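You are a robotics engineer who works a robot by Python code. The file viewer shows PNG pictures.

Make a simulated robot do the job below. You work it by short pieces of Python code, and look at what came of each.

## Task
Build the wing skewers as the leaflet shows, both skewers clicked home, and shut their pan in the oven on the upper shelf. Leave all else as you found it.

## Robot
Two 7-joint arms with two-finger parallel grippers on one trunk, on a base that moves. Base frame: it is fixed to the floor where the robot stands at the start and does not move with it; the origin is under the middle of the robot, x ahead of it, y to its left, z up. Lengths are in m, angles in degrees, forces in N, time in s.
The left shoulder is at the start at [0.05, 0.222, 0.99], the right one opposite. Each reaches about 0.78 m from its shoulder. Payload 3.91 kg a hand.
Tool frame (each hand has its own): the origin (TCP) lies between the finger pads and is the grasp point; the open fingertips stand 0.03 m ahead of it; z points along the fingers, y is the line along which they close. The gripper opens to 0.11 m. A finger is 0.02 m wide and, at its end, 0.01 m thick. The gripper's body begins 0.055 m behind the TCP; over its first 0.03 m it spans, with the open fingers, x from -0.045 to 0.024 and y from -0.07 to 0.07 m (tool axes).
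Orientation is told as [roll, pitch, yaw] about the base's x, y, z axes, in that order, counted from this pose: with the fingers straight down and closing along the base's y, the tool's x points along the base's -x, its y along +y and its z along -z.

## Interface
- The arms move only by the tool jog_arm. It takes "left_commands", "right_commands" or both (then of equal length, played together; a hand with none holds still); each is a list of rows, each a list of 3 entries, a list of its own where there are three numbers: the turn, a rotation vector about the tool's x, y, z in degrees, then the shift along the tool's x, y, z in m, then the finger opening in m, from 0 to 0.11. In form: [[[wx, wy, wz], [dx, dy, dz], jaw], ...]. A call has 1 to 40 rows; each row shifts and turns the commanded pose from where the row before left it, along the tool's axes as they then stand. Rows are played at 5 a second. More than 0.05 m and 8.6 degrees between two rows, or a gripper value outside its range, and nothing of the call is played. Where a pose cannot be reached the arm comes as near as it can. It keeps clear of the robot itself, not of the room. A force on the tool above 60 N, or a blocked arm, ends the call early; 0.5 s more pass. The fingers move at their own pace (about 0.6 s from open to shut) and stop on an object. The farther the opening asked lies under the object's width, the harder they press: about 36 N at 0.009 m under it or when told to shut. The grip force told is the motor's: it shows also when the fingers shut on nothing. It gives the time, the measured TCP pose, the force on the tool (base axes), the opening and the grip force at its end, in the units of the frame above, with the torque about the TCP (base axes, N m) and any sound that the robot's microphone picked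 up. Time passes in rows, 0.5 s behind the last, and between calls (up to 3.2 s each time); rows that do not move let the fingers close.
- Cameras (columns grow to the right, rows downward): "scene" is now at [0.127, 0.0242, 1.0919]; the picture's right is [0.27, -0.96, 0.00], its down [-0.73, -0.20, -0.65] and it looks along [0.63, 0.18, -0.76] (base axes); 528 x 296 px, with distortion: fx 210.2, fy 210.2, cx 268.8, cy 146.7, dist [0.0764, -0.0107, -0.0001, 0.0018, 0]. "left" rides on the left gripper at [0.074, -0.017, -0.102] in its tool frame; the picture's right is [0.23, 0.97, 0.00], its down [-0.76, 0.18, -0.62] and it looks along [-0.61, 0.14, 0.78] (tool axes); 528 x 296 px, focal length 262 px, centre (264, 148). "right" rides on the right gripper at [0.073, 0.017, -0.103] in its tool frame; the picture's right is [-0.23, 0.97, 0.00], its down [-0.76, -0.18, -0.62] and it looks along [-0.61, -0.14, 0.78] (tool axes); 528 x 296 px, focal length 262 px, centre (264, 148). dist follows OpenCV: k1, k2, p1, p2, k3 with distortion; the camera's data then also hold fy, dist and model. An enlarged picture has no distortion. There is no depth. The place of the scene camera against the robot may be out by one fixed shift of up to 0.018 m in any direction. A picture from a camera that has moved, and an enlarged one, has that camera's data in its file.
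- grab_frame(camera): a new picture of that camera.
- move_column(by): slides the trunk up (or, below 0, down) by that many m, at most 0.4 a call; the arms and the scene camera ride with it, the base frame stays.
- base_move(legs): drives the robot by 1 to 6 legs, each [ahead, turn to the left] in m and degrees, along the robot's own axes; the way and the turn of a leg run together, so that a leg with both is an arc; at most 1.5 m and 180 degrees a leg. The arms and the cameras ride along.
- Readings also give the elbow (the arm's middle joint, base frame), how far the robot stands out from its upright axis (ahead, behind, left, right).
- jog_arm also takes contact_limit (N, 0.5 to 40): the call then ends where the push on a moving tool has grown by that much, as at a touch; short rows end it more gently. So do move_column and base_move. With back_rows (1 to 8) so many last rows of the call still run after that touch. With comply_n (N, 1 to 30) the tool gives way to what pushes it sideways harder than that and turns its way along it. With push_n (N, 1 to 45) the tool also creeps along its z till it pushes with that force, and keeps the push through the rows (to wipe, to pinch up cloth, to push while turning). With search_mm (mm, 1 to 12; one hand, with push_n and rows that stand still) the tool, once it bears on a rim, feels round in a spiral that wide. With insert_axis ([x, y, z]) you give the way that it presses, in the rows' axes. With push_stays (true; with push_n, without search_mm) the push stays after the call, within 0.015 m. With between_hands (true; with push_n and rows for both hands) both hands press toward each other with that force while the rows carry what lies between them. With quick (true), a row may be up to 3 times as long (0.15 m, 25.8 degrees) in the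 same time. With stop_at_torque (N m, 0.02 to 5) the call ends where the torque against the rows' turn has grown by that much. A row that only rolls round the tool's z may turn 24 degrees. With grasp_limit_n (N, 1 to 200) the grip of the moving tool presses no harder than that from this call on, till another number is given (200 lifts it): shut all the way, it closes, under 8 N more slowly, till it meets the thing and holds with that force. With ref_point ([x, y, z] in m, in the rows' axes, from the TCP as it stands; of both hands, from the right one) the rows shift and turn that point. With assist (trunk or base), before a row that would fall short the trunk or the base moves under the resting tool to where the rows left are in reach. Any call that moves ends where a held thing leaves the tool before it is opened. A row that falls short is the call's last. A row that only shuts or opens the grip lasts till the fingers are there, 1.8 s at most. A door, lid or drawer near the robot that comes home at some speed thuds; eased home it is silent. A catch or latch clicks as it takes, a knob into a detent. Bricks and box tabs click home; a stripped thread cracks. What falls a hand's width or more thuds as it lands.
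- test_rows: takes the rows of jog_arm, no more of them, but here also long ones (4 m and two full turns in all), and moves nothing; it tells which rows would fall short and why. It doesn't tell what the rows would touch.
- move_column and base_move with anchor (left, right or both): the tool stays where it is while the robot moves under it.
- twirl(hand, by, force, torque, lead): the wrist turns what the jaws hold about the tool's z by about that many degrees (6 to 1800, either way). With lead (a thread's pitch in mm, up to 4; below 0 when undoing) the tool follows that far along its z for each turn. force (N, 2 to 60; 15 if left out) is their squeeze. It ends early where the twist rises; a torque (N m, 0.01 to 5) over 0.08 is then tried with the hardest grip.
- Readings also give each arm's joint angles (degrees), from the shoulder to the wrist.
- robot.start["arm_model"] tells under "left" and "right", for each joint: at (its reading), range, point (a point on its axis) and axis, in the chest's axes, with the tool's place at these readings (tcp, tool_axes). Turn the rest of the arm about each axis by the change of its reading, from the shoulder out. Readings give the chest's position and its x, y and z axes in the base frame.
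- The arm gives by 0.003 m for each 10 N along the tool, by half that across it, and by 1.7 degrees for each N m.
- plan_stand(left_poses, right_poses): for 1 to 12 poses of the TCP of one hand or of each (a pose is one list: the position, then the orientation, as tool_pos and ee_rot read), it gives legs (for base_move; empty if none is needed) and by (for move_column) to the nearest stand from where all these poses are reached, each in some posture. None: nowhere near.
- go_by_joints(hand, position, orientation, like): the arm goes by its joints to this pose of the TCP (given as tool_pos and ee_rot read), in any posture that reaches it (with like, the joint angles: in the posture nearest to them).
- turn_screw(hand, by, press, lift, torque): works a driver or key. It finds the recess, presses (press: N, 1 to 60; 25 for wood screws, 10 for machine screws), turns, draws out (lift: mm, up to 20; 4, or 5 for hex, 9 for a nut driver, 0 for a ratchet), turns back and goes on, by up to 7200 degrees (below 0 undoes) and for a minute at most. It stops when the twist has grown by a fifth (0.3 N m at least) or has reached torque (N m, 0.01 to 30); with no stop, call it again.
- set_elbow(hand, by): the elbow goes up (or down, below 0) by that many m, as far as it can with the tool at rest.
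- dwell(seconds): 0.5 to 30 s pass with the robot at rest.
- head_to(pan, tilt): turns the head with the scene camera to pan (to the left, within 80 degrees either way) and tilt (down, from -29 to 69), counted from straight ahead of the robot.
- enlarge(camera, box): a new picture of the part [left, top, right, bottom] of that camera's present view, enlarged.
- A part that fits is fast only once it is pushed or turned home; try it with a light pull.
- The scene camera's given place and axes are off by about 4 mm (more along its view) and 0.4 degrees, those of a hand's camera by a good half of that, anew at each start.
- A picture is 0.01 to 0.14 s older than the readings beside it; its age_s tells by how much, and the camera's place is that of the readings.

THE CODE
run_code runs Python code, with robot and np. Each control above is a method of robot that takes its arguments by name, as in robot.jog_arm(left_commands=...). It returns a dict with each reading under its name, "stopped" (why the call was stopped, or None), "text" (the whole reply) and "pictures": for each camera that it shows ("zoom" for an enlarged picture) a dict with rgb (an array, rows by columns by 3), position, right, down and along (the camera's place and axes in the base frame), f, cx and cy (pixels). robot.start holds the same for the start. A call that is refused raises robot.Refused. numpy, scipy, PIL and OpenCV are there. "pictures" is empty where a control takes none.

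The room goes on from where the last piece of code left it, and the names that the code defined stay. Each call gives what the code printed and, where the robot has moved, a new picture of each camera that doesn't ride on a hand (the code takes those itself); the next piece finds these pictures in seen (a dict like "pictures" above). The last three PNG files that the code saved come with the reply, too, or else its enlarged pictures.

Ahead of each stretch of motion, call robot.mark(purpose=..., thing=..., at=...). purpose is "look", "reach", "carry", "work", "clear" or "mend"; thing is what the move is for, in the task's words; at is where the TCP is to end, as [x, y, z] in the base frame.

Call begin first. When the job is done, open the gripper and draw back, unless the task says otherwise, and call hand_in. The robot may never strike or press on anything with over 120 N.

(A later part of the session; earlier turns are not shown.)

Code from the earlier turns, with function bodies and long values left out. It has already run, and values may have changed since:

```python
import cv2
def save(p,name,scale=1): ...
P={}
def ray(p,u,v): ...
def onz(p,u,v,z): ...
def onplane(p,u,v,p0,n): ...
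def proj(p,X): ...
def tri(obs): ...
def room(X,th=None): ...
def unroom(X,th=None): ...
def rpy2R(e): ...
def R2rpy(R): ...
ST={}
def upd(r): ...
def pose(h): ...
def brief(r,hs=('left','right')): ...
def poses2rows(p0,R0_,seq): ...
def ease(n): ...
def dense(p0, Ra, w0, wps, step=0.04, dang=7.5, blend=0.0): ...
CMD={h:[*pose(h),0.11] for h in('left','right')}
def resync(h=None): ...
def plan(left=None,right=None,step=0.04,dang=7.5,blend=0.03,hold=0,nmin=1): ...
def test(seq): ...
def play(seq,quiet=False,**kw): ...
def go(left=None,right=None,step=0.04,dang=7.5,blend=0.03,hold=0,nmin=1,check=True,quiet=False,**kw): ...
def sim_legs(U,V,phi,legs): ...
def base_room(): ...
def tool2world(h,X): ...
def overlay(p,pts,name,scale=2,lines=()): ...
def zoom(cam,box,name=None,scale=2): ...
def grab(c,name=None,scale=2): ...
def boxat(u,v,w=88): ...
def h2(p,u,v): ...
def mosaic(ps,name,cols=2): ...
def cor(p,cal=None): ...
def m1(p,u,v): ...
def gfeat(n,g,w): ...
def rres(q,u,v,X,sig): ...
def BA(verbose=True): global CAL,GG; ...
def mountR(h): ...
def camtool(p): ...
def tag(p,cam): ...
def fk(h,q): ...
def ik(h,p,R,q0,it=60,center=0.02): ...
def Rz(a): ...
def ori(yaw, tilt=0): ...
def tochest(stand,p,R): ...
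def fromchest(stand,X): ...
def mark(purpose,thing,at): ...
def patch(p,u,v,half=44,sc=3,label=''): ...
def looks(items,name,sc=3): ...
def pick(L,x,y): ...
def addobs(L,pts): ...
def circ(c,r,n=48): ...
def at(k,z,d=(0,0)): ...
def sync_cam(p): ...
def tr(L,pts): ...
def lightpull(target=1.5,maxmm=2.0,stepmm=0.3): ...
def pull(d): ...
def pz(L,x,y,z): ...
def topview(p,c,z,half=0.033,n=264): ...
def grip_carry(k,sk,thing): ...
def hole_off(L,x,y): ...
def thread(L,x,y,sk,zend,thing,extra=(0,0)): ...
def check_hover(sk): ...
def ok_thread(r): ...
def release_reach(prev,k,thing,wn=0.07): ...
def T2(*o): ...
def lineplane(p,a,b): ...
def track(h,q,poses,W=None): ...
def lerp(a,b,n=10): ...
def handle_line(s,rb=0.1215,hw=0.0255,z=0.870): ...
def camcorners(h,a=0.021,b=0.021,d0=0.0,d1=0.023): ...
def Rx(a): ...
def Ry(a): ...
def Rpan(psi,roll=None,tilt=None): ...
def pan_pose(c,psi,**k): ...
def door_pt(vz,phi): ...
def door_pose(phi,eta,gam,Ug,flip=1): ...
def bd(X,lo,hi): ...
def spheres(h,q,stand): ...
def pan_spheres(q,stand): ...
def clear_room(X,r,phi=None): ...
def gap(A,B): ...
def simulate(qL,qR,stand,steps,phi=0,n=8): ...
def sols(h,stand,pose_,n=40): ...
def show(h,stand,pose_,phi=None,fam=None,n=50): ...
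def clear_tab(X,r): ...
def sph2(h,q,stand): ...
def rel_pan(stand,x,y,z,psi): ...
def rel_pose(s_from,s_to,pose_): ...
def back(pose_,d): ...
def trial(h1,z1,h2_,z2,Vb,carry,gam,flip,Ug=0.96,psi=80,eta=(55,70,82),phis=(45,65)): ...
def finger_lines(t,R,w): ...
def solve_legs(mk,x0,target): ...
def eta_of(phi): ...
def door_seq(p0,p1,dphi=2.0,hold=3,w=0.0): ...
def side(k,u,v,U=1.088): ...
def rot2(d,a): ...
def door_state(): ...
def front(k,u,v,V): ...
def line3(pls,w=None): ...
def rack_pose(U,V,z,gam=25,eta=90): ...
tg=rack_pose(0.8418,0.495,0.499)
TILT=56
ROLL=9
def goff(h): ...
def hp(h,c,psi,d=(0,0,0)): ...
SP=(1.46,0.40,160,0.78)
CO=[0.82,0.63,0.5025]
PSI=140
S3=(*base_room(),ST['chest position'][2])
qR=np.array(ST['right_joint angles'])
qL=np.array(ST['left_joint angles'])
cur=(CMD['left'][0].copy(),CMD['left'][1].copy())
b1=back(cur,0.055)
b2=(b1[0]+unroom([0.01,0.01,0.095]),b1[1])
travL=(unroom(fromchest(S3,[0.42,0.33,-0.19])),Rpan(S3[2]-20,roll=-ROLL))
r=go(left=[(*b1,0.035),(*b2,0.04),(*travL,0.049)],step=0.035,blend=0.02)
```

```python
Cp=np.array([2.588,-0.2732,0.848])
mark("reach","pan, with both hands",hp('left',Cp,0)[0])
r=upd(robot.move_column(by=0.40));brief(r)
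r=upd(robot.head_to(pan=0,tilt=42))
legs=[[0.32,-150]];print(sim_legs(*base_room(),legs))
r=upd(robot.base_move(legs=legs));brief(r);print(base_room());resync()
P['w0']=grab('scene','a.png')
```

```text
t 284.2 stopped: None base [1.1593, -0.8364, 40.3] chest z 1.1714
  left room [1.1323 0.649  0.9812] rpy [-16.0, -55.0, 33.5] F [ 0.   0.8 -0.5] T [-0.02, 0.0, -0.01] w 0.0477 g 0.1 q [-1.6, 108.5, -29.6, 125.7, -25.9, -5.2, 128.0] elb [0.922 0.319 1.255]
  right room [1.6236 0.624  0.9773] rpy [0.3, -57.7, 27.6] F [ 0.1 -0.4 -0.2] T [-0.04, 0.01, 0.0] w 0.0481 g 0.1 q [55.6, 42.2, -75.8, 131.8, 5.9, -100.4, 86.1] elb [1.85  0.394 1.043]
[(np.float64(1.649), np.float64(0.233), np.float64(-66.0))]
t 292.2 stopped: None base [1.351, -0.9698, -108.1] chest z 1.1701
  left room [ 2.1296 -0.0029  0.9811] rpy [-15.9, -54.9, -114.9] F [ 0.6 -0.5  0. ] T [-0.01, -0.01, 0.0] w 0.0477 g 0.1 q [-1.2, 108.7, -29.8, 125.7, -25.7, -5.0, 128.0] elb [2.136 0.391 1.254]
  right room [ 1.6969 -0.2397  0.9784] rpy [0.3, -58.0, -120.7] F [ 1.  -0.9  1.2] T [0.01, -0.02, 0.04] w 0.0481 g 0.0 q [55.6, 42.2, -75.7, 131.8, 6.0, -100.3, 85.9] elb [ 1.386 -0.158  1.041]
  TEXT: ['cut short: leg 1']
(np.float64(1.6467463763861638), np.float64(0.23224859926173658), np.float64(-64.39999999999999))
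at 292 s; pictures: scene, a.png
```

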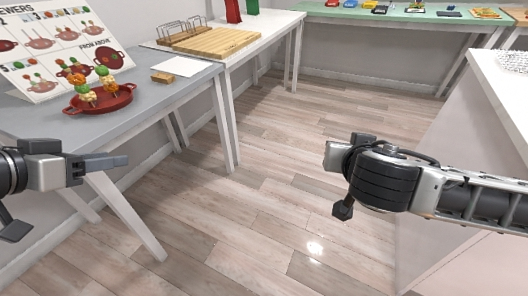

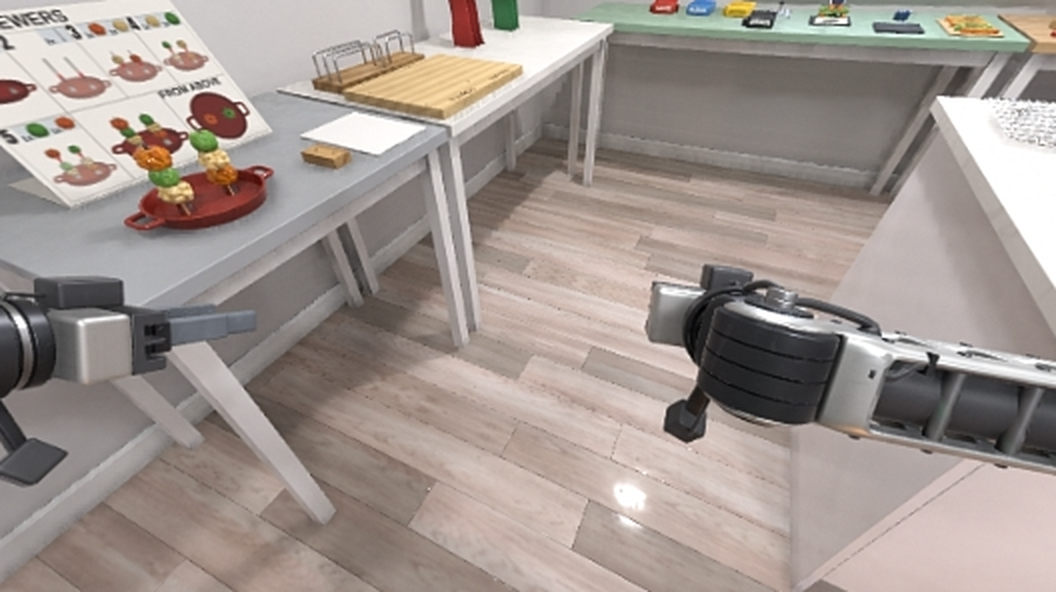

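```python
print(r['text'])
legs=solve_legs(lambda x:[[0.15,x[0]],[x[1],0],[0.14,x[2]]],[-10,0.5,95],[1.965,-0.50,20]);print(legs,sim_legs(*base_room(),legs))
r=upd(robot.base_move(legs=legs));brief(r);print(base_room());resync()
P['w1']=grab('scene','a.png')
L1=looks([('scene','tipL'),('scene','tipR')],'b.png',sc=2);grab('left','c.png');
```

```text
time: 292.2
left_tool_pos: [1.5376, -1.4734, 0.9811]
left_ee_rot: [-15.9, -54.9, -114.9]
left_contact_force: [0.1, -0.8, 0.0]
left_torque: [-0.01, -0.01, 0.0]
left_width: 0.0477
left_grasp_force: 0.1
left_joint angles: [-1.2, 108.7, -29.8, 125.7, -25.7, -5.0, 128.0]
left_elbow: [1.8141, -1.1931, 1.2538]
right_tool_pos: [1.0612, -1.3456, 0.9784]
right_ee_rot: [0.3, -58.0, -120.7]
right_contact_force: [0.1, -1.3, 1.2]
right_torque: [0.01, -0.02, 0.04]
right_width: 0.0481
right_grasp_force: 0.0
right_joint angles: [55.6, 42.2, -75.7, 131.8, 6.0, -100.3, 85.9]
right_elbow: [0.8928, -1.0712, 1.0407]
trunk travel left (down, up): [-0.412, 0.071]
robot x, y, heading: [1.351, -0.9698, -108.1]
stands out: [0.486, 0.293, 0.576, 0.472]
chest position: [1.3522, -0.9676, 1.1701]
chest axes: [[-0.3122, -0.95, -0.0001], [0.95, -0.3122, 0.0001], [-0.0001, -0.0001, 1.0]]
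head pan, tilt: [0.0, 42.1]
cut short: leg 1
[[0.15, -9.6], [0.557, 0.0], [0.14, 94.0]] [(np.float64(1.7), np.float64(0.092), np.float64(-74.0)), (np.float64(1.853), np.float64(-0.443), np.float64(-74.0)), (np.float64(1.965), np.float64(-0.5), np.float64(20.0))]
t 300.4 stopped: None base [1.0813, -1.7143, -23.6] chest z 1.1696
  left room [ 2.2466 -0.0369  0.9813] rpy [-15.8, -54.9, -30.1] F [-0.1  0.3  1.2] T [0.0, 0.02, -0.06] w 0.0477 g 0.1 q [-1.0, 108.6, -30.0, 125.8, -25.6, -5.1, 127.8] elb [1.856 0.004 1.256]
  right room [ 2.4425 -0.4895  0.9781] rpy [0.3, -57.9, -36.1] F [ 0.1 -0.   0. ] T [0.05, -0.02, 0.02] w 0.0481 g 0.0 q [55.6, 42.1, -75.6, 131.9, 6.0, -100.5, 85.9] elb [ 2.337 -0.791  1.043]
(np.float64(1.9661240921810745), np.float64(-0.4923314271353656), np.float64(20.1))
at 300 s; pictures: scene, a.png, b.png, c.png
```

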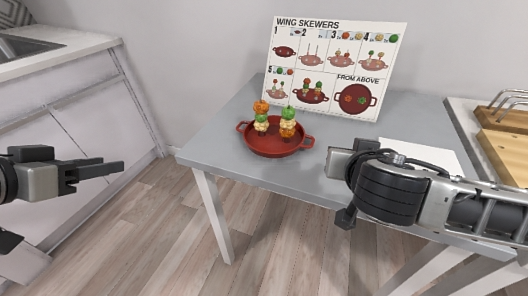

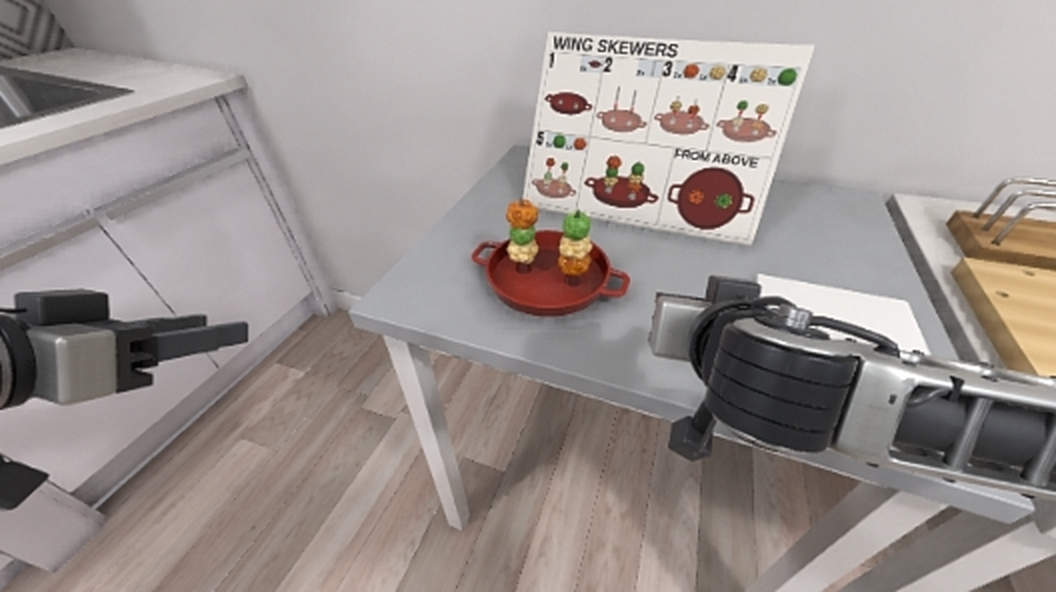

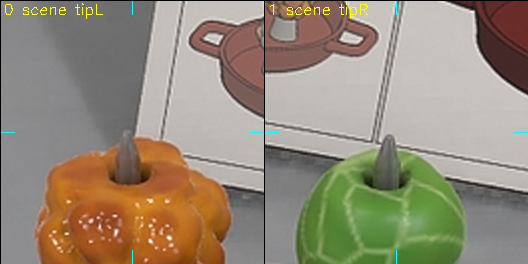

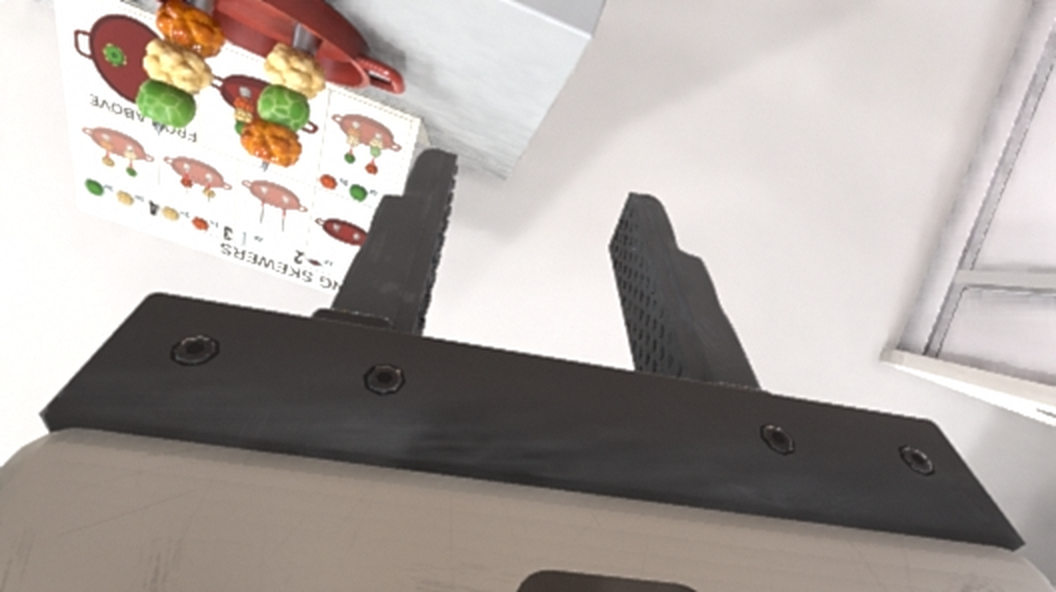

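```python
print(room(pz(L1,127,132,0.9825)),room(pz(L1,389,136,0.9825)))
S4=(*base_room(),1.125);qR=np.array(ST['right_joint angles']);qL=np.array(ST['left_joint angles'])
def swivel(h,q,dz):
    q=np.array(q,float);t,R,pts,_=fk(h,q);z0=pts[3][2]
    for i in range(300):
        _,_,pts,axs=fk(h,q)
        if abs(pts[3][2]-z0)>=abs(dz):break
        J=np.vstack([np.cross(axs,t-pts).T,0.3*axs.T]);nv=np.linalg.svd(J)[2][-1];g=(np.cross(axs[:3],pts[3]-pts[:3]).T@nv[:3])[2]
        if abs(g)<1e-3:break
        q=track(h,q+nv*np.sign(g*dz)*1.5,[(t,R)])[0][0]
    return q
for h,q0,dzs in(('left',qL,(0,-0.2,-0.3)),('right',qR,(0,-0.1,-0.14))):
    for dz in dzs:
        q1=swivel(h,q0,dz);t,R,_,_=fk(h,q1);o=track(h,q1,lerp((t,R),tochest(S4,*hp(h,Cp,0)),20));q2=o[-1][0]
        print(h,dz,q1.round(0),fk(h,q1)[2][3].round(3),'->',q2.round(0),round(o[-1][1],4),'elb',fk(h,q2)[2][3].round(3),clear_tab(*[a[:10] for a in spheres(h,q2,S4)]),clear_room(*spheres(h,q2,SP),72))
print(Rz(S4[2]).T@(Cp-[S4[0],S4[1],S4[3]]))
```

```text
[ 2.5869 -0.2307  0.9825] [ 2.5853 -0.3146  0.9825]
left 0 [ -1. 109. -30. 126. -26.  -5. 128.] [0.069 0.507 0.085] -> [-66. 147.  38.  93.  14. -12. 119.] 0.1087 elb [0.291 0.374 0.09 ] ('table', 0.176) ('door', 0.205)
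left -0.2 [ 136.  106. -147.  126.   73.  -31.   11.] [ 0.011  0.511 -0.064] -> [  93.   20. -127.   65.   38.  -11.   89.] 0.0001 elb [0.335 0.31  0.002] ('pan', 0.093) ('door', 0.169)
left -0.3 [ 136.  106. -147.  126.   73.  -31.   11.] [ 0.011  0.511 -0.064] -> [  93.   20. -127.   65.   38.  -11.   89.] 0.0001 elb [0.335 0.31  0.002] ('pan', 0.093) ('door', 0.169)
right 0 [  56.   42.  -76.  132.    6. -100.   86.] [ 0.246 -0.407 -0.128] -> [ 59.  20. -73.  86.   6. -78.  90.] 0.0 elb [ 0.298 -0.309 -0.142] ('table', 0.084) ('cab', -0.069)
right -0.1 [  28.   29.  -47.  132.  -10. -100.   59.] [ 0.187 -0.356 -0.229] -> [ 41.  10. -46.  86. -12. -77.  69.] 0.0 elb [ 0.256 -0.261 -0.213] ('table', 0.067) ('cab', -0.01)
right -0.14 [ 17.  18. -35. 132. -18. -96.  44.] [ 0.15  -0.302 -0.269] -> [ 35.   2. -33.  86. -21. -74.  58.] 0.0 elb [ 0.233 -0.221 -0.236] ('table', 0.069) ('cab', 0.036)
[ 0.6593 -0.0079 -0.277 ]
at 300 s; pictures: none, as the robot has not moved
```

```python
tgL=hp('left',Cp,0,(-0.12,0.02,0.10))
qb,e,_=ik('left',*tochest(S4,*tgL),[40,5,-20,100,30,-70,-7],center=0);print(qb.round(0),e)
qR1=swivel('right',qR,-0.16)
for t in np.linspace(0,1,9):
    q=qL*(1-t)+qb*t;print('   ',fromchest(S4,fk('left',q)[0]).round(2),clear_tab(*sph2('left',q,S4)),gap(sph2('left',q,S4),sph2('right',qR1,S4)))
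mark("reach","pan, with both hands",hp('right',Cp,0)[0])
r=upd(robot.move_column(by=1.125-ST['chest position'][2]))
r=upd(robot.set_elbow(hand='right',by=-0.16));brief(r);resync()
print(test(plan(left=[(*tgL,0.049),(*hp('left',Cp,0),0.049)])))
```

```text
[ 34.  12.  -9. 105.  30. -79.   4.] 4.82361485381874e-09
    [ 2.25 -0.03  0.94] ('table', 0.152) 0.32
    [ 2.29 -0.01  0.97] ('table', 0.139) 0.32
    [2.32 0.01 0.99] ('table', 0.142) 0.32
    [2.34 0.03 1.  ] ('table', 0.147) 0.32
    [2.36 0.03 1.  ] ('table', 0.142) 0.32
    [2.38 0.02 0.99] ('table', 0.126) 0.32
    [ 2.41 -0.01  0.97] ('table', 0.109) 0.32
    [ 2.43 -0.07  0.97] ('pan', 0.092) 0.283
    [ 2.46 -0.14  0.98] ('stacks', 0.078) 0.23
t 303.3 stopped: None base [1.0814, -1.7143, -23.6] chest z 1.124
  left room [ 2.2465 -0.0356  0.9362] rpy [-15.8, -54.9, -30.1] F [-0.3 -0.1 -0.7] T [-0.02, 0.01, 0.0] w 0.0477 g 0.0 q [-1.0, 108.7, -30.1, 125.8, -26.7, -5.1, 128.8] elb [1.857 0.004 1.212]
  right room [ 2.4421 -0.4898  0.9323] rpy [0.2, -57.8, -36.0] F [-0.5  0.1 -0.2] T [0.0, -0.01, 0.01] w 0.0481 g 0.0 q [12.8, 11.2, -29.7, 131.9, -22.0, -93.0, 36.1] elb [ 2.186 -0.702  0.84 ]
every row is in reach
at 303 s; pictures: scene
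```

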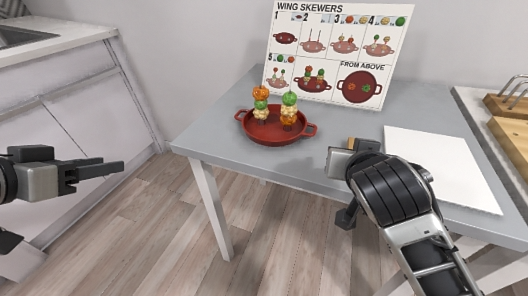

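```python
mark("reach","pan, with both hands",hp('left',Cp,0)[0])
r=upd(robot.go_by_joints(hand='left',position=[float(a) for a in tgL[0]],orientation=[float(a) for a in R2rpy(tgL[1])],like=[float(a) for a in qb]));brief(r)
CMD['left']=[tgL[0].copy(),tgL[1].copy(),0.049]
Lh=looks([('left','tipL'),('left','tipR'),('right','tipL'),('right','tipR')],'a.png',sc=1)
Cp=np.array([2.5875,-0.273,0.848])
r=go(**{h:[(*hp(h,Cp,0,(-0.06,0.006,0.07)),0.05),(*hp(h,Cp,0,(-0.034,0.002,0.036)),0.05)] for h in('left','right')},step=0.03,blend=0.02,hold=1)
PH={h:grab(h) for h in('left','right')}
def pan_lines(c,psi):
    W=lambda X:np.array([unroom(np.array(c)+Rz(psi)@x) for x in X])
    return [W(circ([0,0,0.028],0.096,96)),W(circ([0,0,0.028],0.091,96))]+[W([[a,s*b,0.022] for a,b in((-.0255,0.092),(-.0255,.1215),(.0255,.1215),(.0255,0.092))]) for s in(-1,1)]+[W([[0,s*0.042,0.0],[0,s*0.042,0.1345]]) for s in(-1,1)]
for h,n in(('left','b.png'),('right','c.png')): overlay(cor(PH[h]),[],n,lines=pan_lines(Cp,0))
```

```text
t 306.0 stopped: None base [1.0814, -1.7143, -23.6] chest z 1.1235
  left room [ 2.4574 -0.1448  0.9812] rpy [-15.9, -54.9, -30.8] F [-0.1 -0.5  0.5] T [0.0, 0.05, -0.02] w 0.0477 g 0.1 q [56.3, 45.8, -52.6, 104.2, 47.9, -53.8, 36.6] elb [ 2.045 -0.012  1.014]
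  right room [ 2.4421 -0.4894  0.9322] rpy [0.4, -57.9, -36.0] F [ 0.3  0.8 -0.3] T [0.01, -0.03, -0.01] w 0.0481 g 0.1 q [13.0, 11.3, -29.9, 131.9, -22.1, -93.2, 36.3] elb [ 2.185 -0.705  0.845]
t 308.2 stopped: None base [1.0814, -1.7143, -23.6] chest z 1.1235
  left room [ 2.5417 -0.1597  0.9161] rpy [-15.8, -54.9, -30.8] F [-1.   0.4  0.7] T [0.04, -0.01, 0.04] w 0.0508 g 0.1 q [57.3, 29.4, -56.8, 79.5, 43.7, -43.8, 29.4] elb [ 2.108 -0.066  0.993]
  right room [ 2.5419 -0.3825  0.9201] rpy [16.1, -55.3, -57.1] F [-0.7  0.3  0.7] T [-0.03, 0.02, -0.01] w 0.0514 g 0.1 q [30.2, -4.6, -27.9, 95.9, -26.6, -81.0, 49.1] elb [ 2.234 -0.6    0.878]
  TEXT: ["left joints allow a turn about the tool's z of: [320.0, -200.0]", "right joints allow a turn about the tool's z of: [30.0, -310.0]"]
  err left [ 1.4  1.5 -1.5] mm [ 0.04  0.05 -0.15]
  err right [1.3 1.1 2.5] mm [-0.19 -0.32 -0.11]
at 308 s; pictures: scene, a.png, b.png, c.png
```

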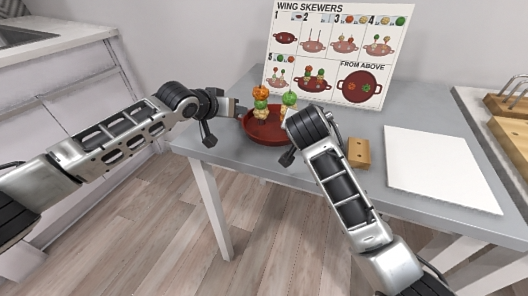

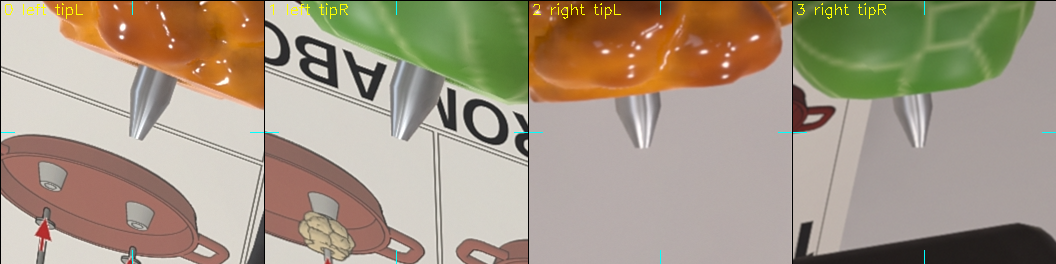

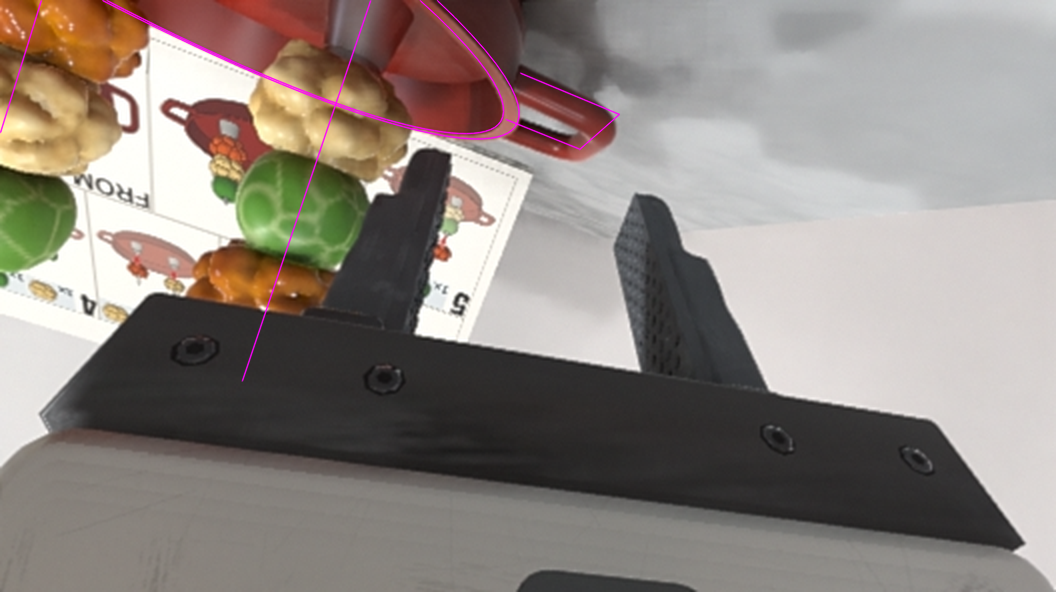

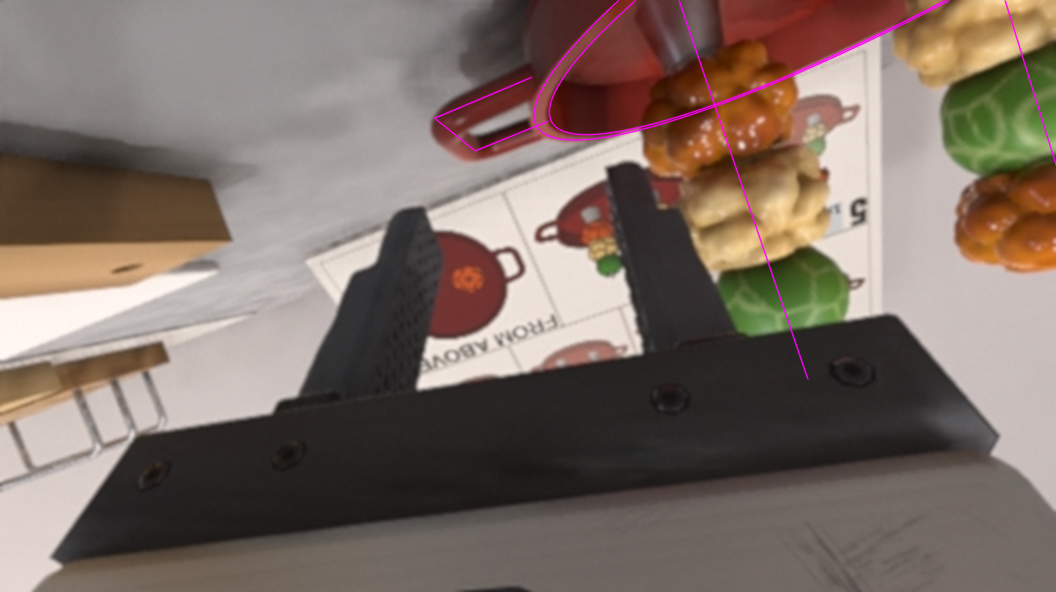

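```python
print('tips',room(tr(Lh,[(135,137),(642,148)])[0]),room(tr(Lh,[(401,138),(919,147)])[0]))
for h in PH:
    print(h,room(PH[h]['tools'][h][0]-CMD[h][0])*1000,room(pose(h)[0]-CMD[h][0])*1000);sync_cam(PH[h])
D={'left':(0,0.0012,0.0),'right':(0,0.002,-0.0005)}
r=go(**{h:[(*hp(h,Cp,0,D[h]),0.05)] for h in D},step=0.006,hold=2,contact_limit=4)
PH={h:grab(h) for h in('left','right')}
for h,n in(('left','b.png'),('right','c.png')): overlay(cor(PH[h]),[],n,lines=pan_lines(Cp,0));print(h,room(PH[h]['tools'][h][0]))
zoom('scene',[215,80,335,150],'a.png');
```

```text
tips [ 2.5907 -0.2319  0.9843] [ 2.5892 -0.3155  0.9843]
left [ 1.1944  0.9976 -0.2092] [-0.0255  2.0591 -1.4576]
right [0.8085 0.0147 2.9335] [0.1524 1.6591 2.5424]
t 311.3 stopped: None base [1.0814, -1.7143, -23.6] chest z 1.1235
  left room [ 2.5755 -0.1634  0.883 ] rpy [-15.9, -54.9, -30.3] F [0.2 0.2 0.2] T [-0.03, 0.0, 0.03] w 0.0508 g 0.1 q [58.1, 22.0, -58.2, 65.4, 44.7, -37.2, 24.3] elb [ 2.139 -0.095  0.986]
  right room [ 2.5756 -0.3838  0.8796] rpy [15.7, -54.8, -56.8] F [-0.8  0.9 -0.1] T [-0.01, -0.02, 0.01] w 0.0514 g 0.0 q [31.3, -3.6, -26.1, 85.7, -25.6, -71.8, 51.9] elb [ 2.242 -0.602  0.883]
  TEXT: ["left joints allow a turn about the tool's z of: [330.0, -200.0]", "right joints allow a turn about the tool's z of: [50.0, -310.0]"]
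  err left [-0.7 -0.4  1.4] mm [-0.01  0.08  0.27]
  err right [ 0.2  0.4 -1.5] mm [ 0.1   0.15 -0.14]
left [ 2.5753 -0.1633  0.8834]
right [ 2.5745 -0.3831  0.8805]
at 311 s; pictures: scene, b.png, c.png, a.png
```

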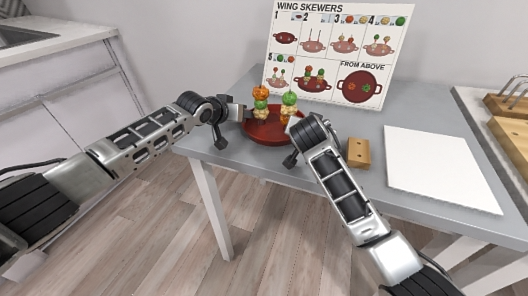

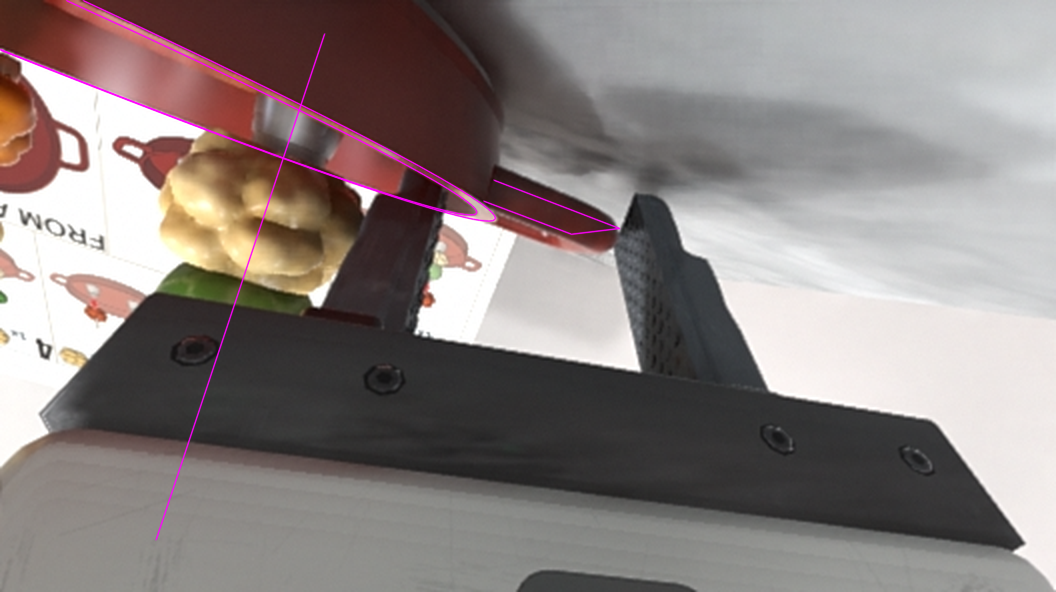

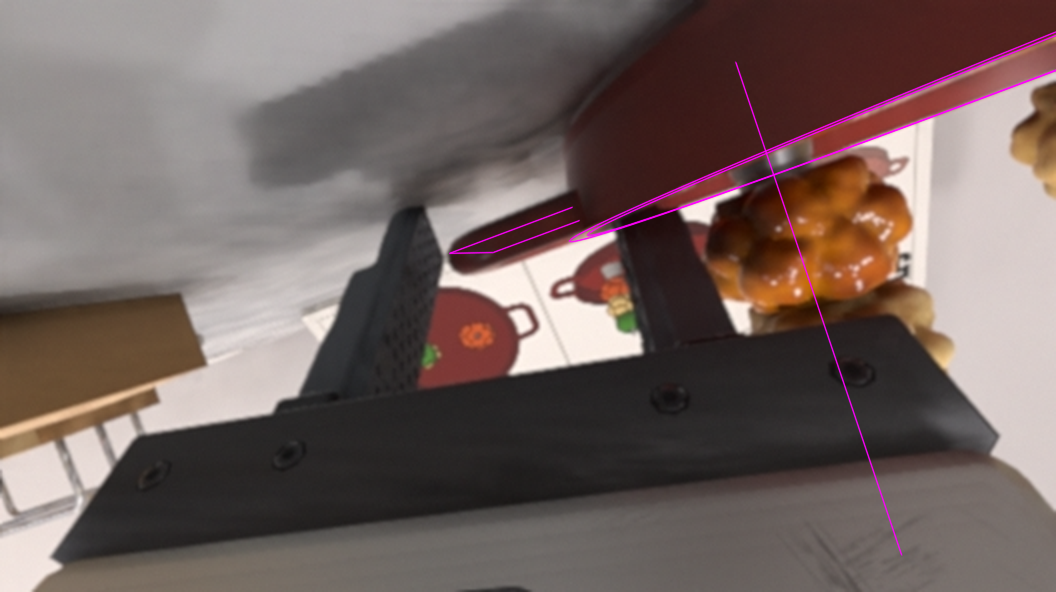

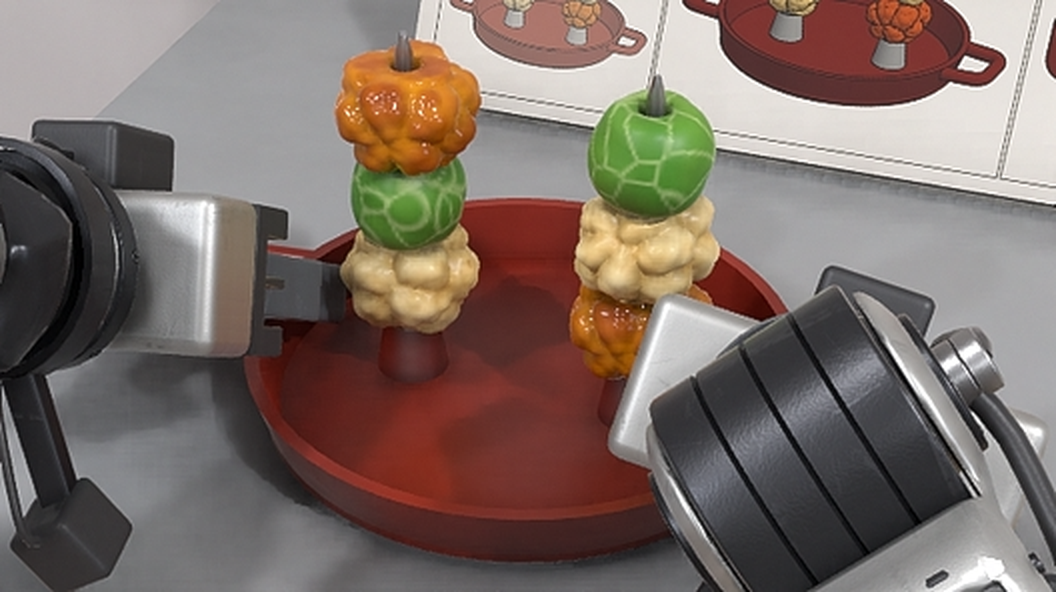

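```python
D2={'left':(0.0015,0.0007,-0.0018),'right':(0.002,0.0012,0.0)}
r=play({h:[(*hp(h,Cp,0,D2[h]),w) for w in(0.043,0.043,0,0,0,0)] for h in D2},grasp_limit_n=200)
def loads(r): print({h:(room(r[h+'_mean force']).round(1),room(r[h+'_torque']).round(2),r[h+'_width']) for h in('left','right')})
loads(r)
assert all(0.032<r[h+'_width']<0.041 for h in D2)
def gripviews(): return [zoom('left',[150,50,360,168]),zoom('right',[168,60,378,178])]
GV0=gripviews()
mark("carry","pan",hp('right',CO,PSI)[0])
r=upd(robot.move_column(by=0.028));brief(r)
GV1=gripviews()
r=upd(robot.dwell(seconds=2.5));loads(r)
GV2=gripviews();mosaic(GV0+GV1+GV2,'b.png');zoom('scene',[205,75,345,160],'a.png');
```

```text
t 313.0 stopped: None base [1.0814, -1.7143, -23.6] chest z 1.1235
  left room [ 2.5772 -0.1632  0.8813] rpy [-16.4, -54.9, -30.2] F [-0.5  1.9 -0.2] T [-0.3, 0.18, -0.32] w 0.0373 g 35.9 q [58.1, 21.9, -58.2, 64.5, 45.9, -36.3, 23.0] elb [ 2.135 -0.095  0.986]
  right room [ 2.5769 -0.3829  0.8803] rpy [16.6, -54.7, -57.0] F [-0.1 -2.5 -0.3] T [0.17, -0.33, 0.33] w 0.037 g 35.9 q [31.4, -3.5, -25.9, 85.5, -25.0, -71.3, 51.7] elb [ 2.242 -0.603  0.88 ]
  TEXT: ["left joints allow a turn about the tool's z of: [340.0, -200.0]", "right joints allow a turn about the tool's z of: [60.0, -310.0]"]
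  err left [-0.1 -0.   1.5] mm [-0.26  0.23 -0.04]
  err right [-0.2  0.9 -1.3] mm [ 0.47 -0.23  0.4 ]
{'left': (array([0.5, 1.6, 0.2]), array([-0.34, -0.08, -0.32]), 0.0373), 'right': (array([-0.9, -1.7, -0.1]), array([ 0.35, -0.12,  0.33]), 0.037)}
t 314.0 stopped: None base [1.0814, -1.7143, -23.6] chest z 1.1524
  left room [ 2.5769 -0.1637  0.9067] rpy [-16.7, -54.3, -30.1] F [-0.8  2.8 -6.9] T [-0.2, 0.28, -0.33] w 0.0373 g 36.4 q [58.9, 22.1, -59.8, 64.3, 46.8, -36.1, 23.8] elb [ 2.134 -0.093  1.016]
  right room [ 2.5772 -0.3843  0.9079] rpy [16.2, -54.2, -56.8] F [ 0.6 -3.3 -7.4] T [0.28, -0.09, 0.32] w 0.037 g 36.5 q [31.8, -2.8, -26.6, 85.5, -24.0, -71.9, 52.2] elb [ 2.244 -0.605  0.908]
{'left': (array([-0.1,  2.5, -6.7]), array([-0.37,  0.07, -0.26]), 0.0373), 'right': (array([ 0.2, -2.6, -7.8]), array([0.22, 0.13, 0.27]), 0.037)}
at 317 s; pictures: scene, b.png, a.png
```

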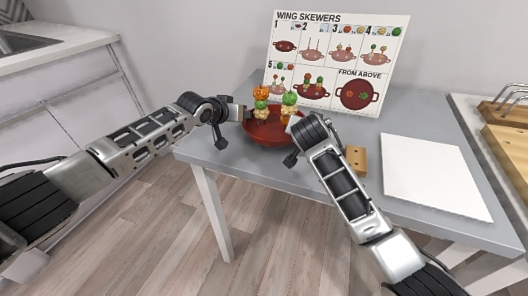

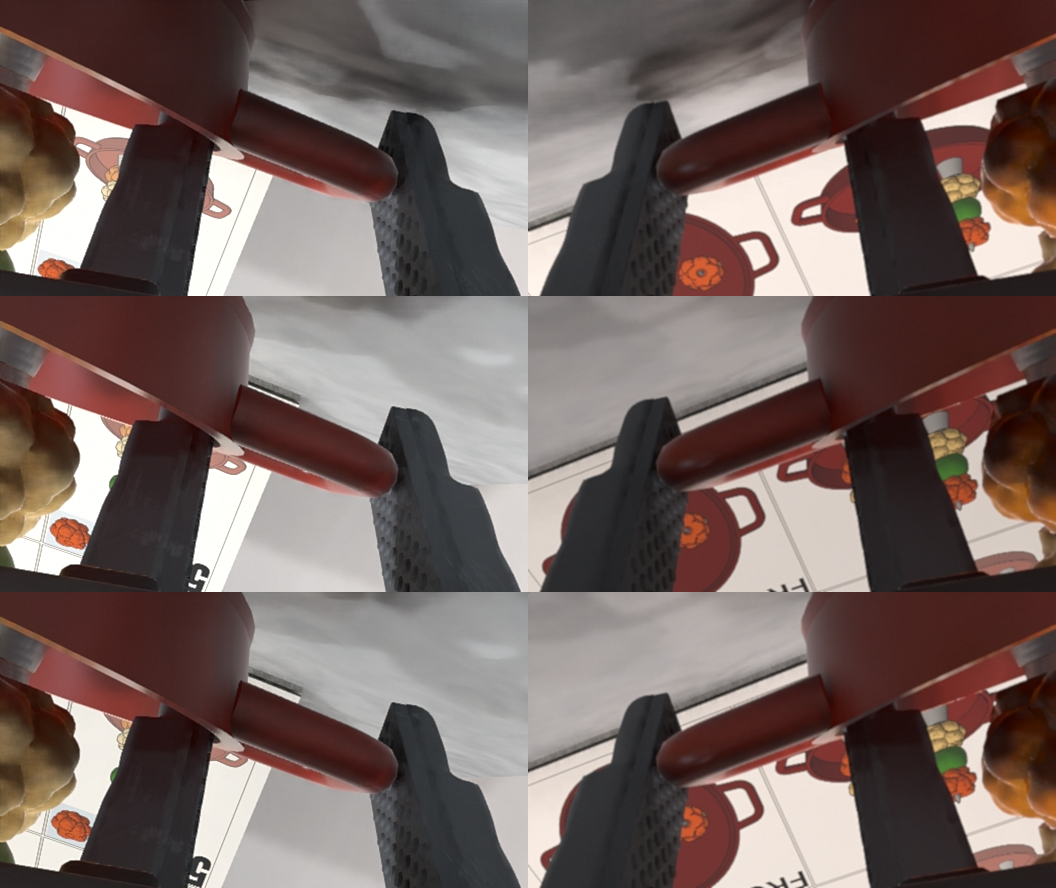

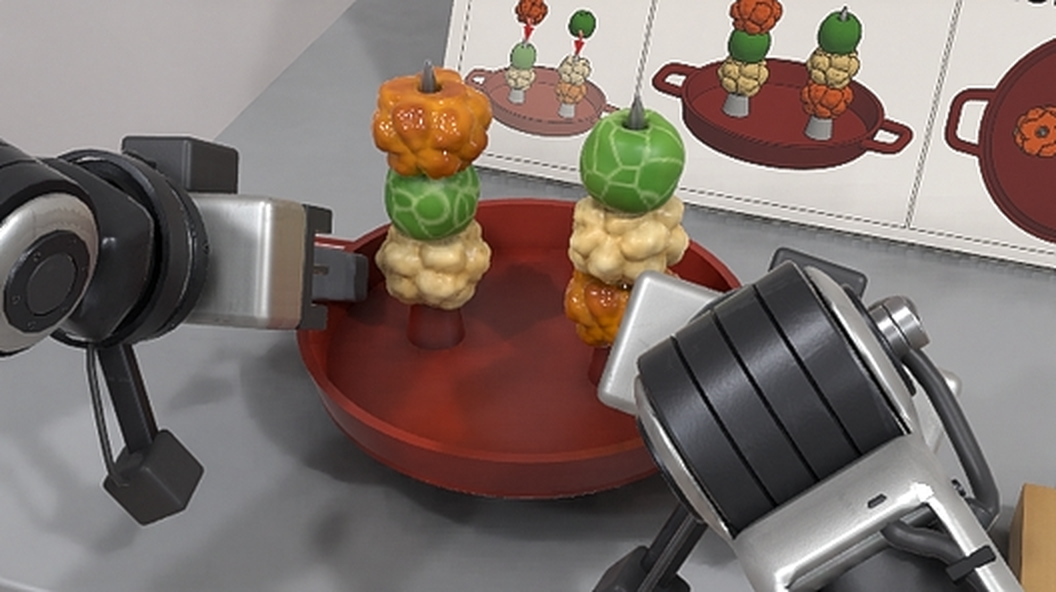

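```python
def slip(A,B):
    out=[]
    for a,b,bx in zip(A,B,[(0,10,230,150),(300,10,528,150)]):
        f=lambda p:cv2.GaussianBlur(p['rgb'].astype(np.float32).mean(2),(0,0),1.2)[bx[1]:bx[3],bx[0]:bx[2]]
        try: cc,W=cv2.findTransformECC(f(a),f(b),np.eye(2,3,dtype=np.float32),cv2.MOTION_TRANSLATION);out.append((W[:,2]/a['f']*100).round(2))
        except Exception as e: out.append(None)
    return out
print('creep mm',slip(GV1,GV2),slip(GV0,GV1))
PANREL={h:(pose(h)[1].T@(unroom([2.5885,-0.2735,0.848+0.0265])-pose(h)[0])) for h in('left','right')}
r=upd(robot.move_column(by=ST['trunk travel left (down, up)'][1]-0.004));brief(r)
legs=solve_legs(lambda x:[[0.05,x[0]],[x[1],0],[0.32,x[2]]],[70,0.5,70],[1.79,0.28,160]);print(legs,sim_legs(*base_room(),legs))
r=upd(robot.base_move(legs=legs[:1]));brief(r);print(base_room())
GV3=gripviews();print('slip mm',slip(GV2,GV3));mosaic(GV2+GV3,'b.png')
```

```text
creep mm [array([0.04, 0.  ], dtype=float32), array([-0.01, -0.11], dtype=float32)] [array([-0.05, -0.09], dtype=float32), array([ 0.09, -0.18], dtype=float32)]
t 318.1 stopped: None base [1.0814, -1.7143, -23.6] chest z 1.2356
  left room [ 2.5788 -0.1641  0.9891] rpy [-16.6, -54.5, -30.1] F [-0.4  2.8 -6.8] T [-0.22, 0.29, -0.3] w 0.0371 g 35.4 q [58.9, 22.1, -59.9, 64.3, 46.6, -35.9, 24.0] elb [ 2.136 -0.095  1.099]
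  right room [ 2.5776 -0.3836  0.9891] rpy [16.3, -54.4, -56.7] F [ 0.1 -3.  -8. ] T [0.26, -0.16, 0.29] w 0.037 g 35.8 q [31.7, -2.7, -26.6, 85.5, -24.0, -71.6, 52.2] elb [ 2.245 -0.604  0.994]
[[0.05, 72.6], [0.491, 0.0], [0.32, 67.3]] [(np.float64(1.992), np.float64(-0.453), np.float64(92.7)), (np.float64(1.969), np.float64(0.037), np.float64(92.7)), (np.float64(1.79), np.float64(0.28), np.float64(160.0))]
t 321.8 stopped: None base [1.1292, -1.7059, 49.7] chest z 1.2366
  left room [1.8498 0.2238 0.9906] rpy [-16.9, -54.5, 43.5] F [-1.8  1.9 -6.7] T [-0.34, -0.13, -0.09] w 0.0371 g 36.3 q [58.9, 22.2, -59.7, 64.4, 46.7, -36.0, 24.0] elb [ 1.656 -0.179  1.101]
  right room [2.0597 0.1613 0.9899] rpy [16.0, -54.5, 16.9] F [ 1.5 -1.9 -7.5] T [0.32, 0.3, 0.23] w 0.037 g 35.7 q [31.9, -2.8, -26.6, 85.5, -24.1, -71.8, 52.0] elb [ 2.177 -0.225  0.994]
(np.float64(1.994950806217097), np.float64(-0.4531652356191437), np.float64(93.4))
slip mm [array([-0.1 , -0.07], dtype=float32), array([-0.22,  0.15], dtype=float32)]
at 322 s; pictures: scene, b.png
```

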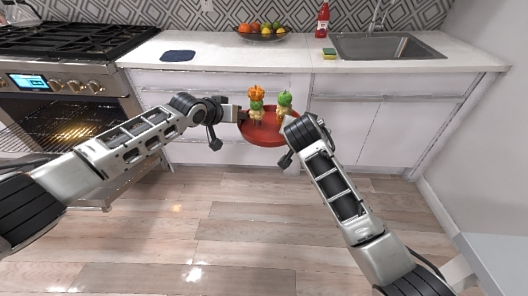

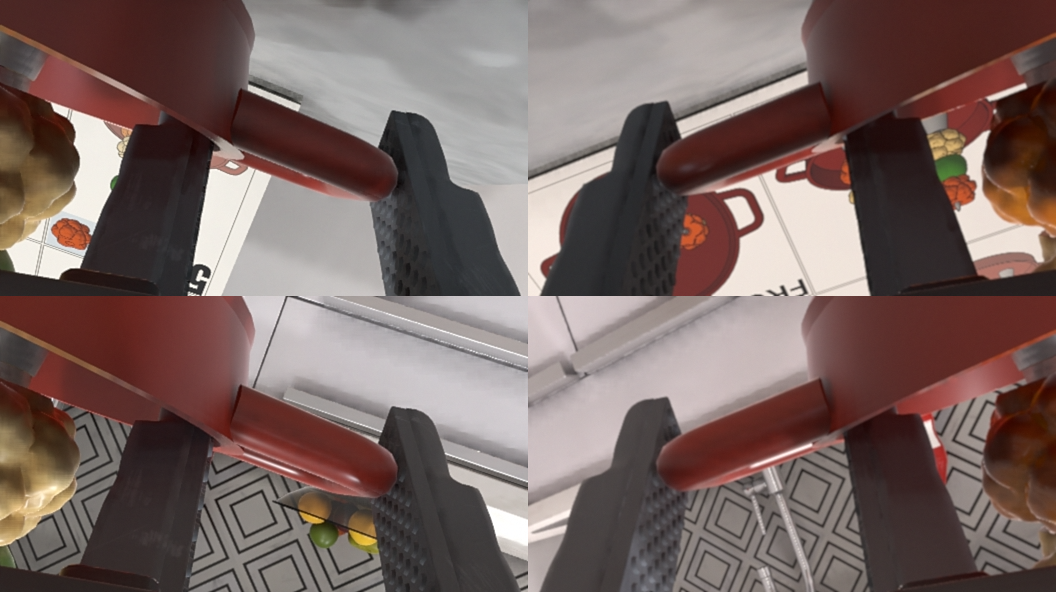

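```python
def pan_now(): return room(np.mean([pose(h)[0]+pose(h)[1]@PANREL[h] for h in PANREL],0))
legs=solve_legs(lambda x:[[x[1],x[0]],[0.32,x[2]]],[0.5,0.5,70],[1.76,0.29,160]);print(legs,sim_legs(*base_room(),legs))
r=upd(robot.base_move(legs=legs));brief(r);print(base_room(),pan_now(),r['stands out'])
GV4=gripviews();print('slip mm',slip(GV2,GV4));mosaic(GV2+GV4,'b.png');P['x0']=grab('scene','a.png')
qR=np.array(ST['right_joint angles']);qL=np.array(ST['left_joint angles'])
for z in(1.2,1.1,1.0,0.9,0.82): print(z,clear_room(*spheres('right',qR,(*base_room(),z)),72),clear_room(*spheres('left',qL,(*base_room(),z)),72))
```

```text
[[0.507, 3.6], [0.32, 63.0]] [(np.float64(1.949), np.float64(0.052), np.float64(97.0)), (np.float64(1.76), np.float64(0.29), np.float64(160.0))]
t 327.7 stopped: None base [1.4677, -1.0053, 117.7] chest z 1.2367
  left room [1.0732 0.4106 0.9907] rpy [-17.0, -54.1, 111.0] F [-1.4 -0.7 -7.4] T [-0.2, -0.08, -0.19] w 0.0371 g 35.6 q [59.1, 22.1, -59.8, 64.1, 47.6, -36.4, 23.3] elb [1.372 0.081 1.1  ]
  right room [1.2097 0.5821 0.9904] rpy [16.0, -54.0, 84.4] F [ 1.3  1.4 -8.1] T [-0.02, 0.2, 0.19] w 0.037 g 35.8 q [31.9, -3.0, -26.4, 85.5, -23.9, -72.2, 51.8] elb [1.606 0.543 0.996]
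(np.float64(1.7556429679070389), np.float64(0.28720924295461614), np.float64(161.4)) [1.1335 0.5032 0.9585] [0.724, 0.293, 0.392, 0.293]
slip mm [array([0.2 , 0.01], dtype=float32), array([-0.12,  0.02], dtype=float32)]
1.2 ('panel', 0.169) ('knobs', 0.287)
1.1 ('panel', 0.166) ('knobs', 0.263)
1.0 ('panel', 0.166) ('knobs', 0.262)
0.9 ('panel', 0.175) ('door', 0.262)
0.82 ('cab', 0.178) ('door', 0.189)
at 328 s; pictures: scene, b.png, a.png
```

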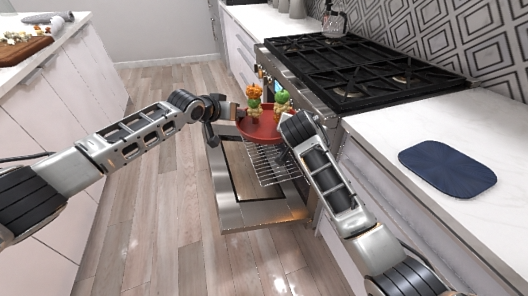

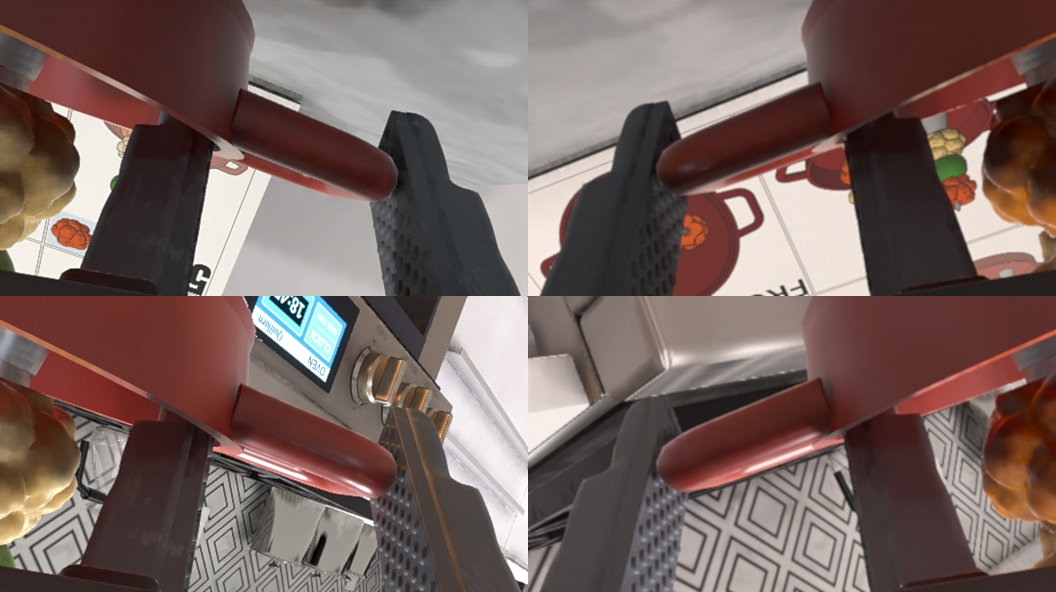

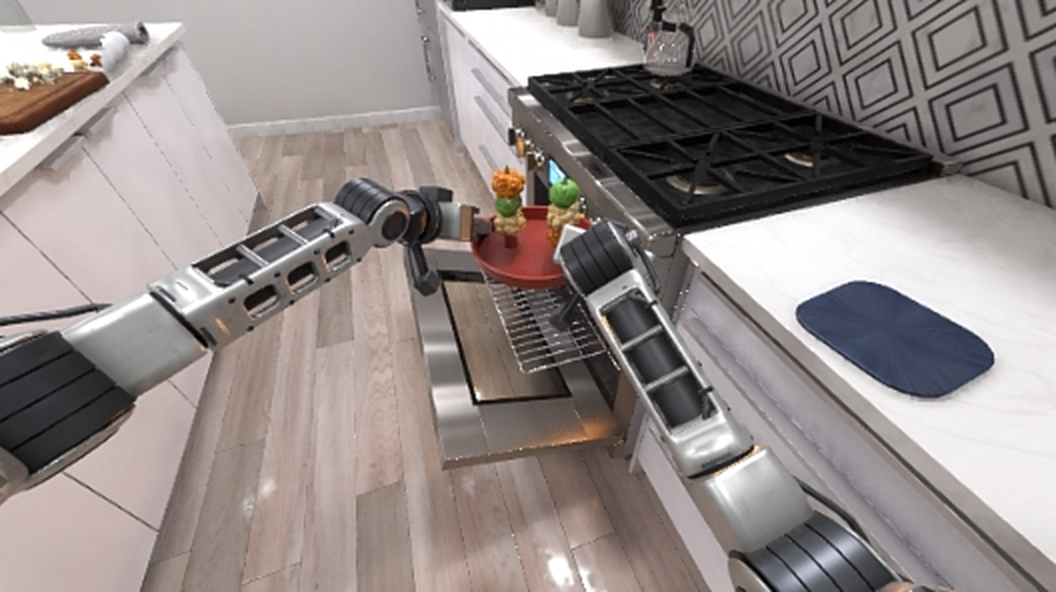

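```python
r=upd(robot.move_column(by=-0.40))
r=upd(robot.move_column(by=-(pan_now()[2]-0.538)));brief(r);print(pan_now())
P['x1']=grab('scene');P['x1l']=grab('left')
rackl=[[unroom([U,V,0.499]) for U,V in((0.975,0.776),(0.975,0.64),(0.975,0.502),(0.8,0.502),(0.6,0.502),(0.3,0.502),(0.3,0.776))]]
doorl=[[unroom([U,*door_pt([0.776,z],71.7)]) for U,z in((1.088,0.22),(1.088,0.45),(1.088,0.712),(0.8,0.712),(0.5,0.712),(0.188,0.712))]]
overlay(cor(P['x1']),[],'a.png',lines=rackl+doorl+[circ(unroom([0.82,0.63,0.502]),0.09)])
qR=np.array(ST['right_joint angles']);qL=np.array(ST['left_joint angles']);B=base_room();rel=Rz(B[2]).T@(pan_now()-[B[0],B[1],0])
for leg in([0.30,-2],[0.30,-4],[0.31,-3]):
    e=sim_legs(*B,[leg])[-1];st=(*e,ST['chest position'][2])
    print(leg,e,'pan',(Rz(e[2])@rel+[e[0],e[1],0]).round(3),clear_room(*spheres('right',qR,st),72),'knees',fromchest((*e,0),np.array([[0.28,0.25,0],[0.28,-0.25,0]]))[:,:2].round(3).tolist())
```

```text
t 333.4 stopped: None base [1.4676, -1.0051, 117.7] chest z 0.8547
  left room [1.0712 0.4102 0.6087] rpy [-17.2, -53.8, 111.1] F [-0.7 -0.4 -7.7] T [-0.04, -0.15, -0.05] w 0.0371 g 35.7 q [59.2, 22.2, -59.9, 64.1, 48.1, -36.5, 23.1] elb [1.369 0.079 0.718]
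  right room [1.2102 0.5815 0.6079] rpy [16.1, -54.0, 84.5] F [ 1.4  0.7 -7.7] T [-0.09, 0.11, 0.18] w 0.037 g 35.7 q [31.9, -2.9, -26.4, 85.7, -23.7, -72.4, 51.7] elb [1.61  0.541 0.613]
  TEXT: ["right hand out of reach, approached as far as the arm can: row 1 (row 1: the arm would meet the robot's body; short by 0.038 m and 0.0 degrees)"]
[1.133  0.5026 0.5765]
[0.3, -2] (np.float64(1.473), np.float64(0.388), np.float64(159.4)) pan [0.859 0.625 0.576] ('panel', 0.04) knees [[1.123, 0.253], [1.299, 0.721]]
[0.3, -4] (np.float64(1.475), np.float64(0.393), np.float64(157.4)) pan [0.869 0.651 0.576] ('sideR', 0.031) knees [[1.12, 0.27], [1.313, 0.731]]
[0.31, -3] (np.float64(1.464), np.float64(0.394), np.float64(158.4)) pan [0.854 0.642 0.576] ('panel', 0.035) knees [[1.112, 0.265], [1.296, 0.73]]
at 333 s; pictures: scene, a.png
```

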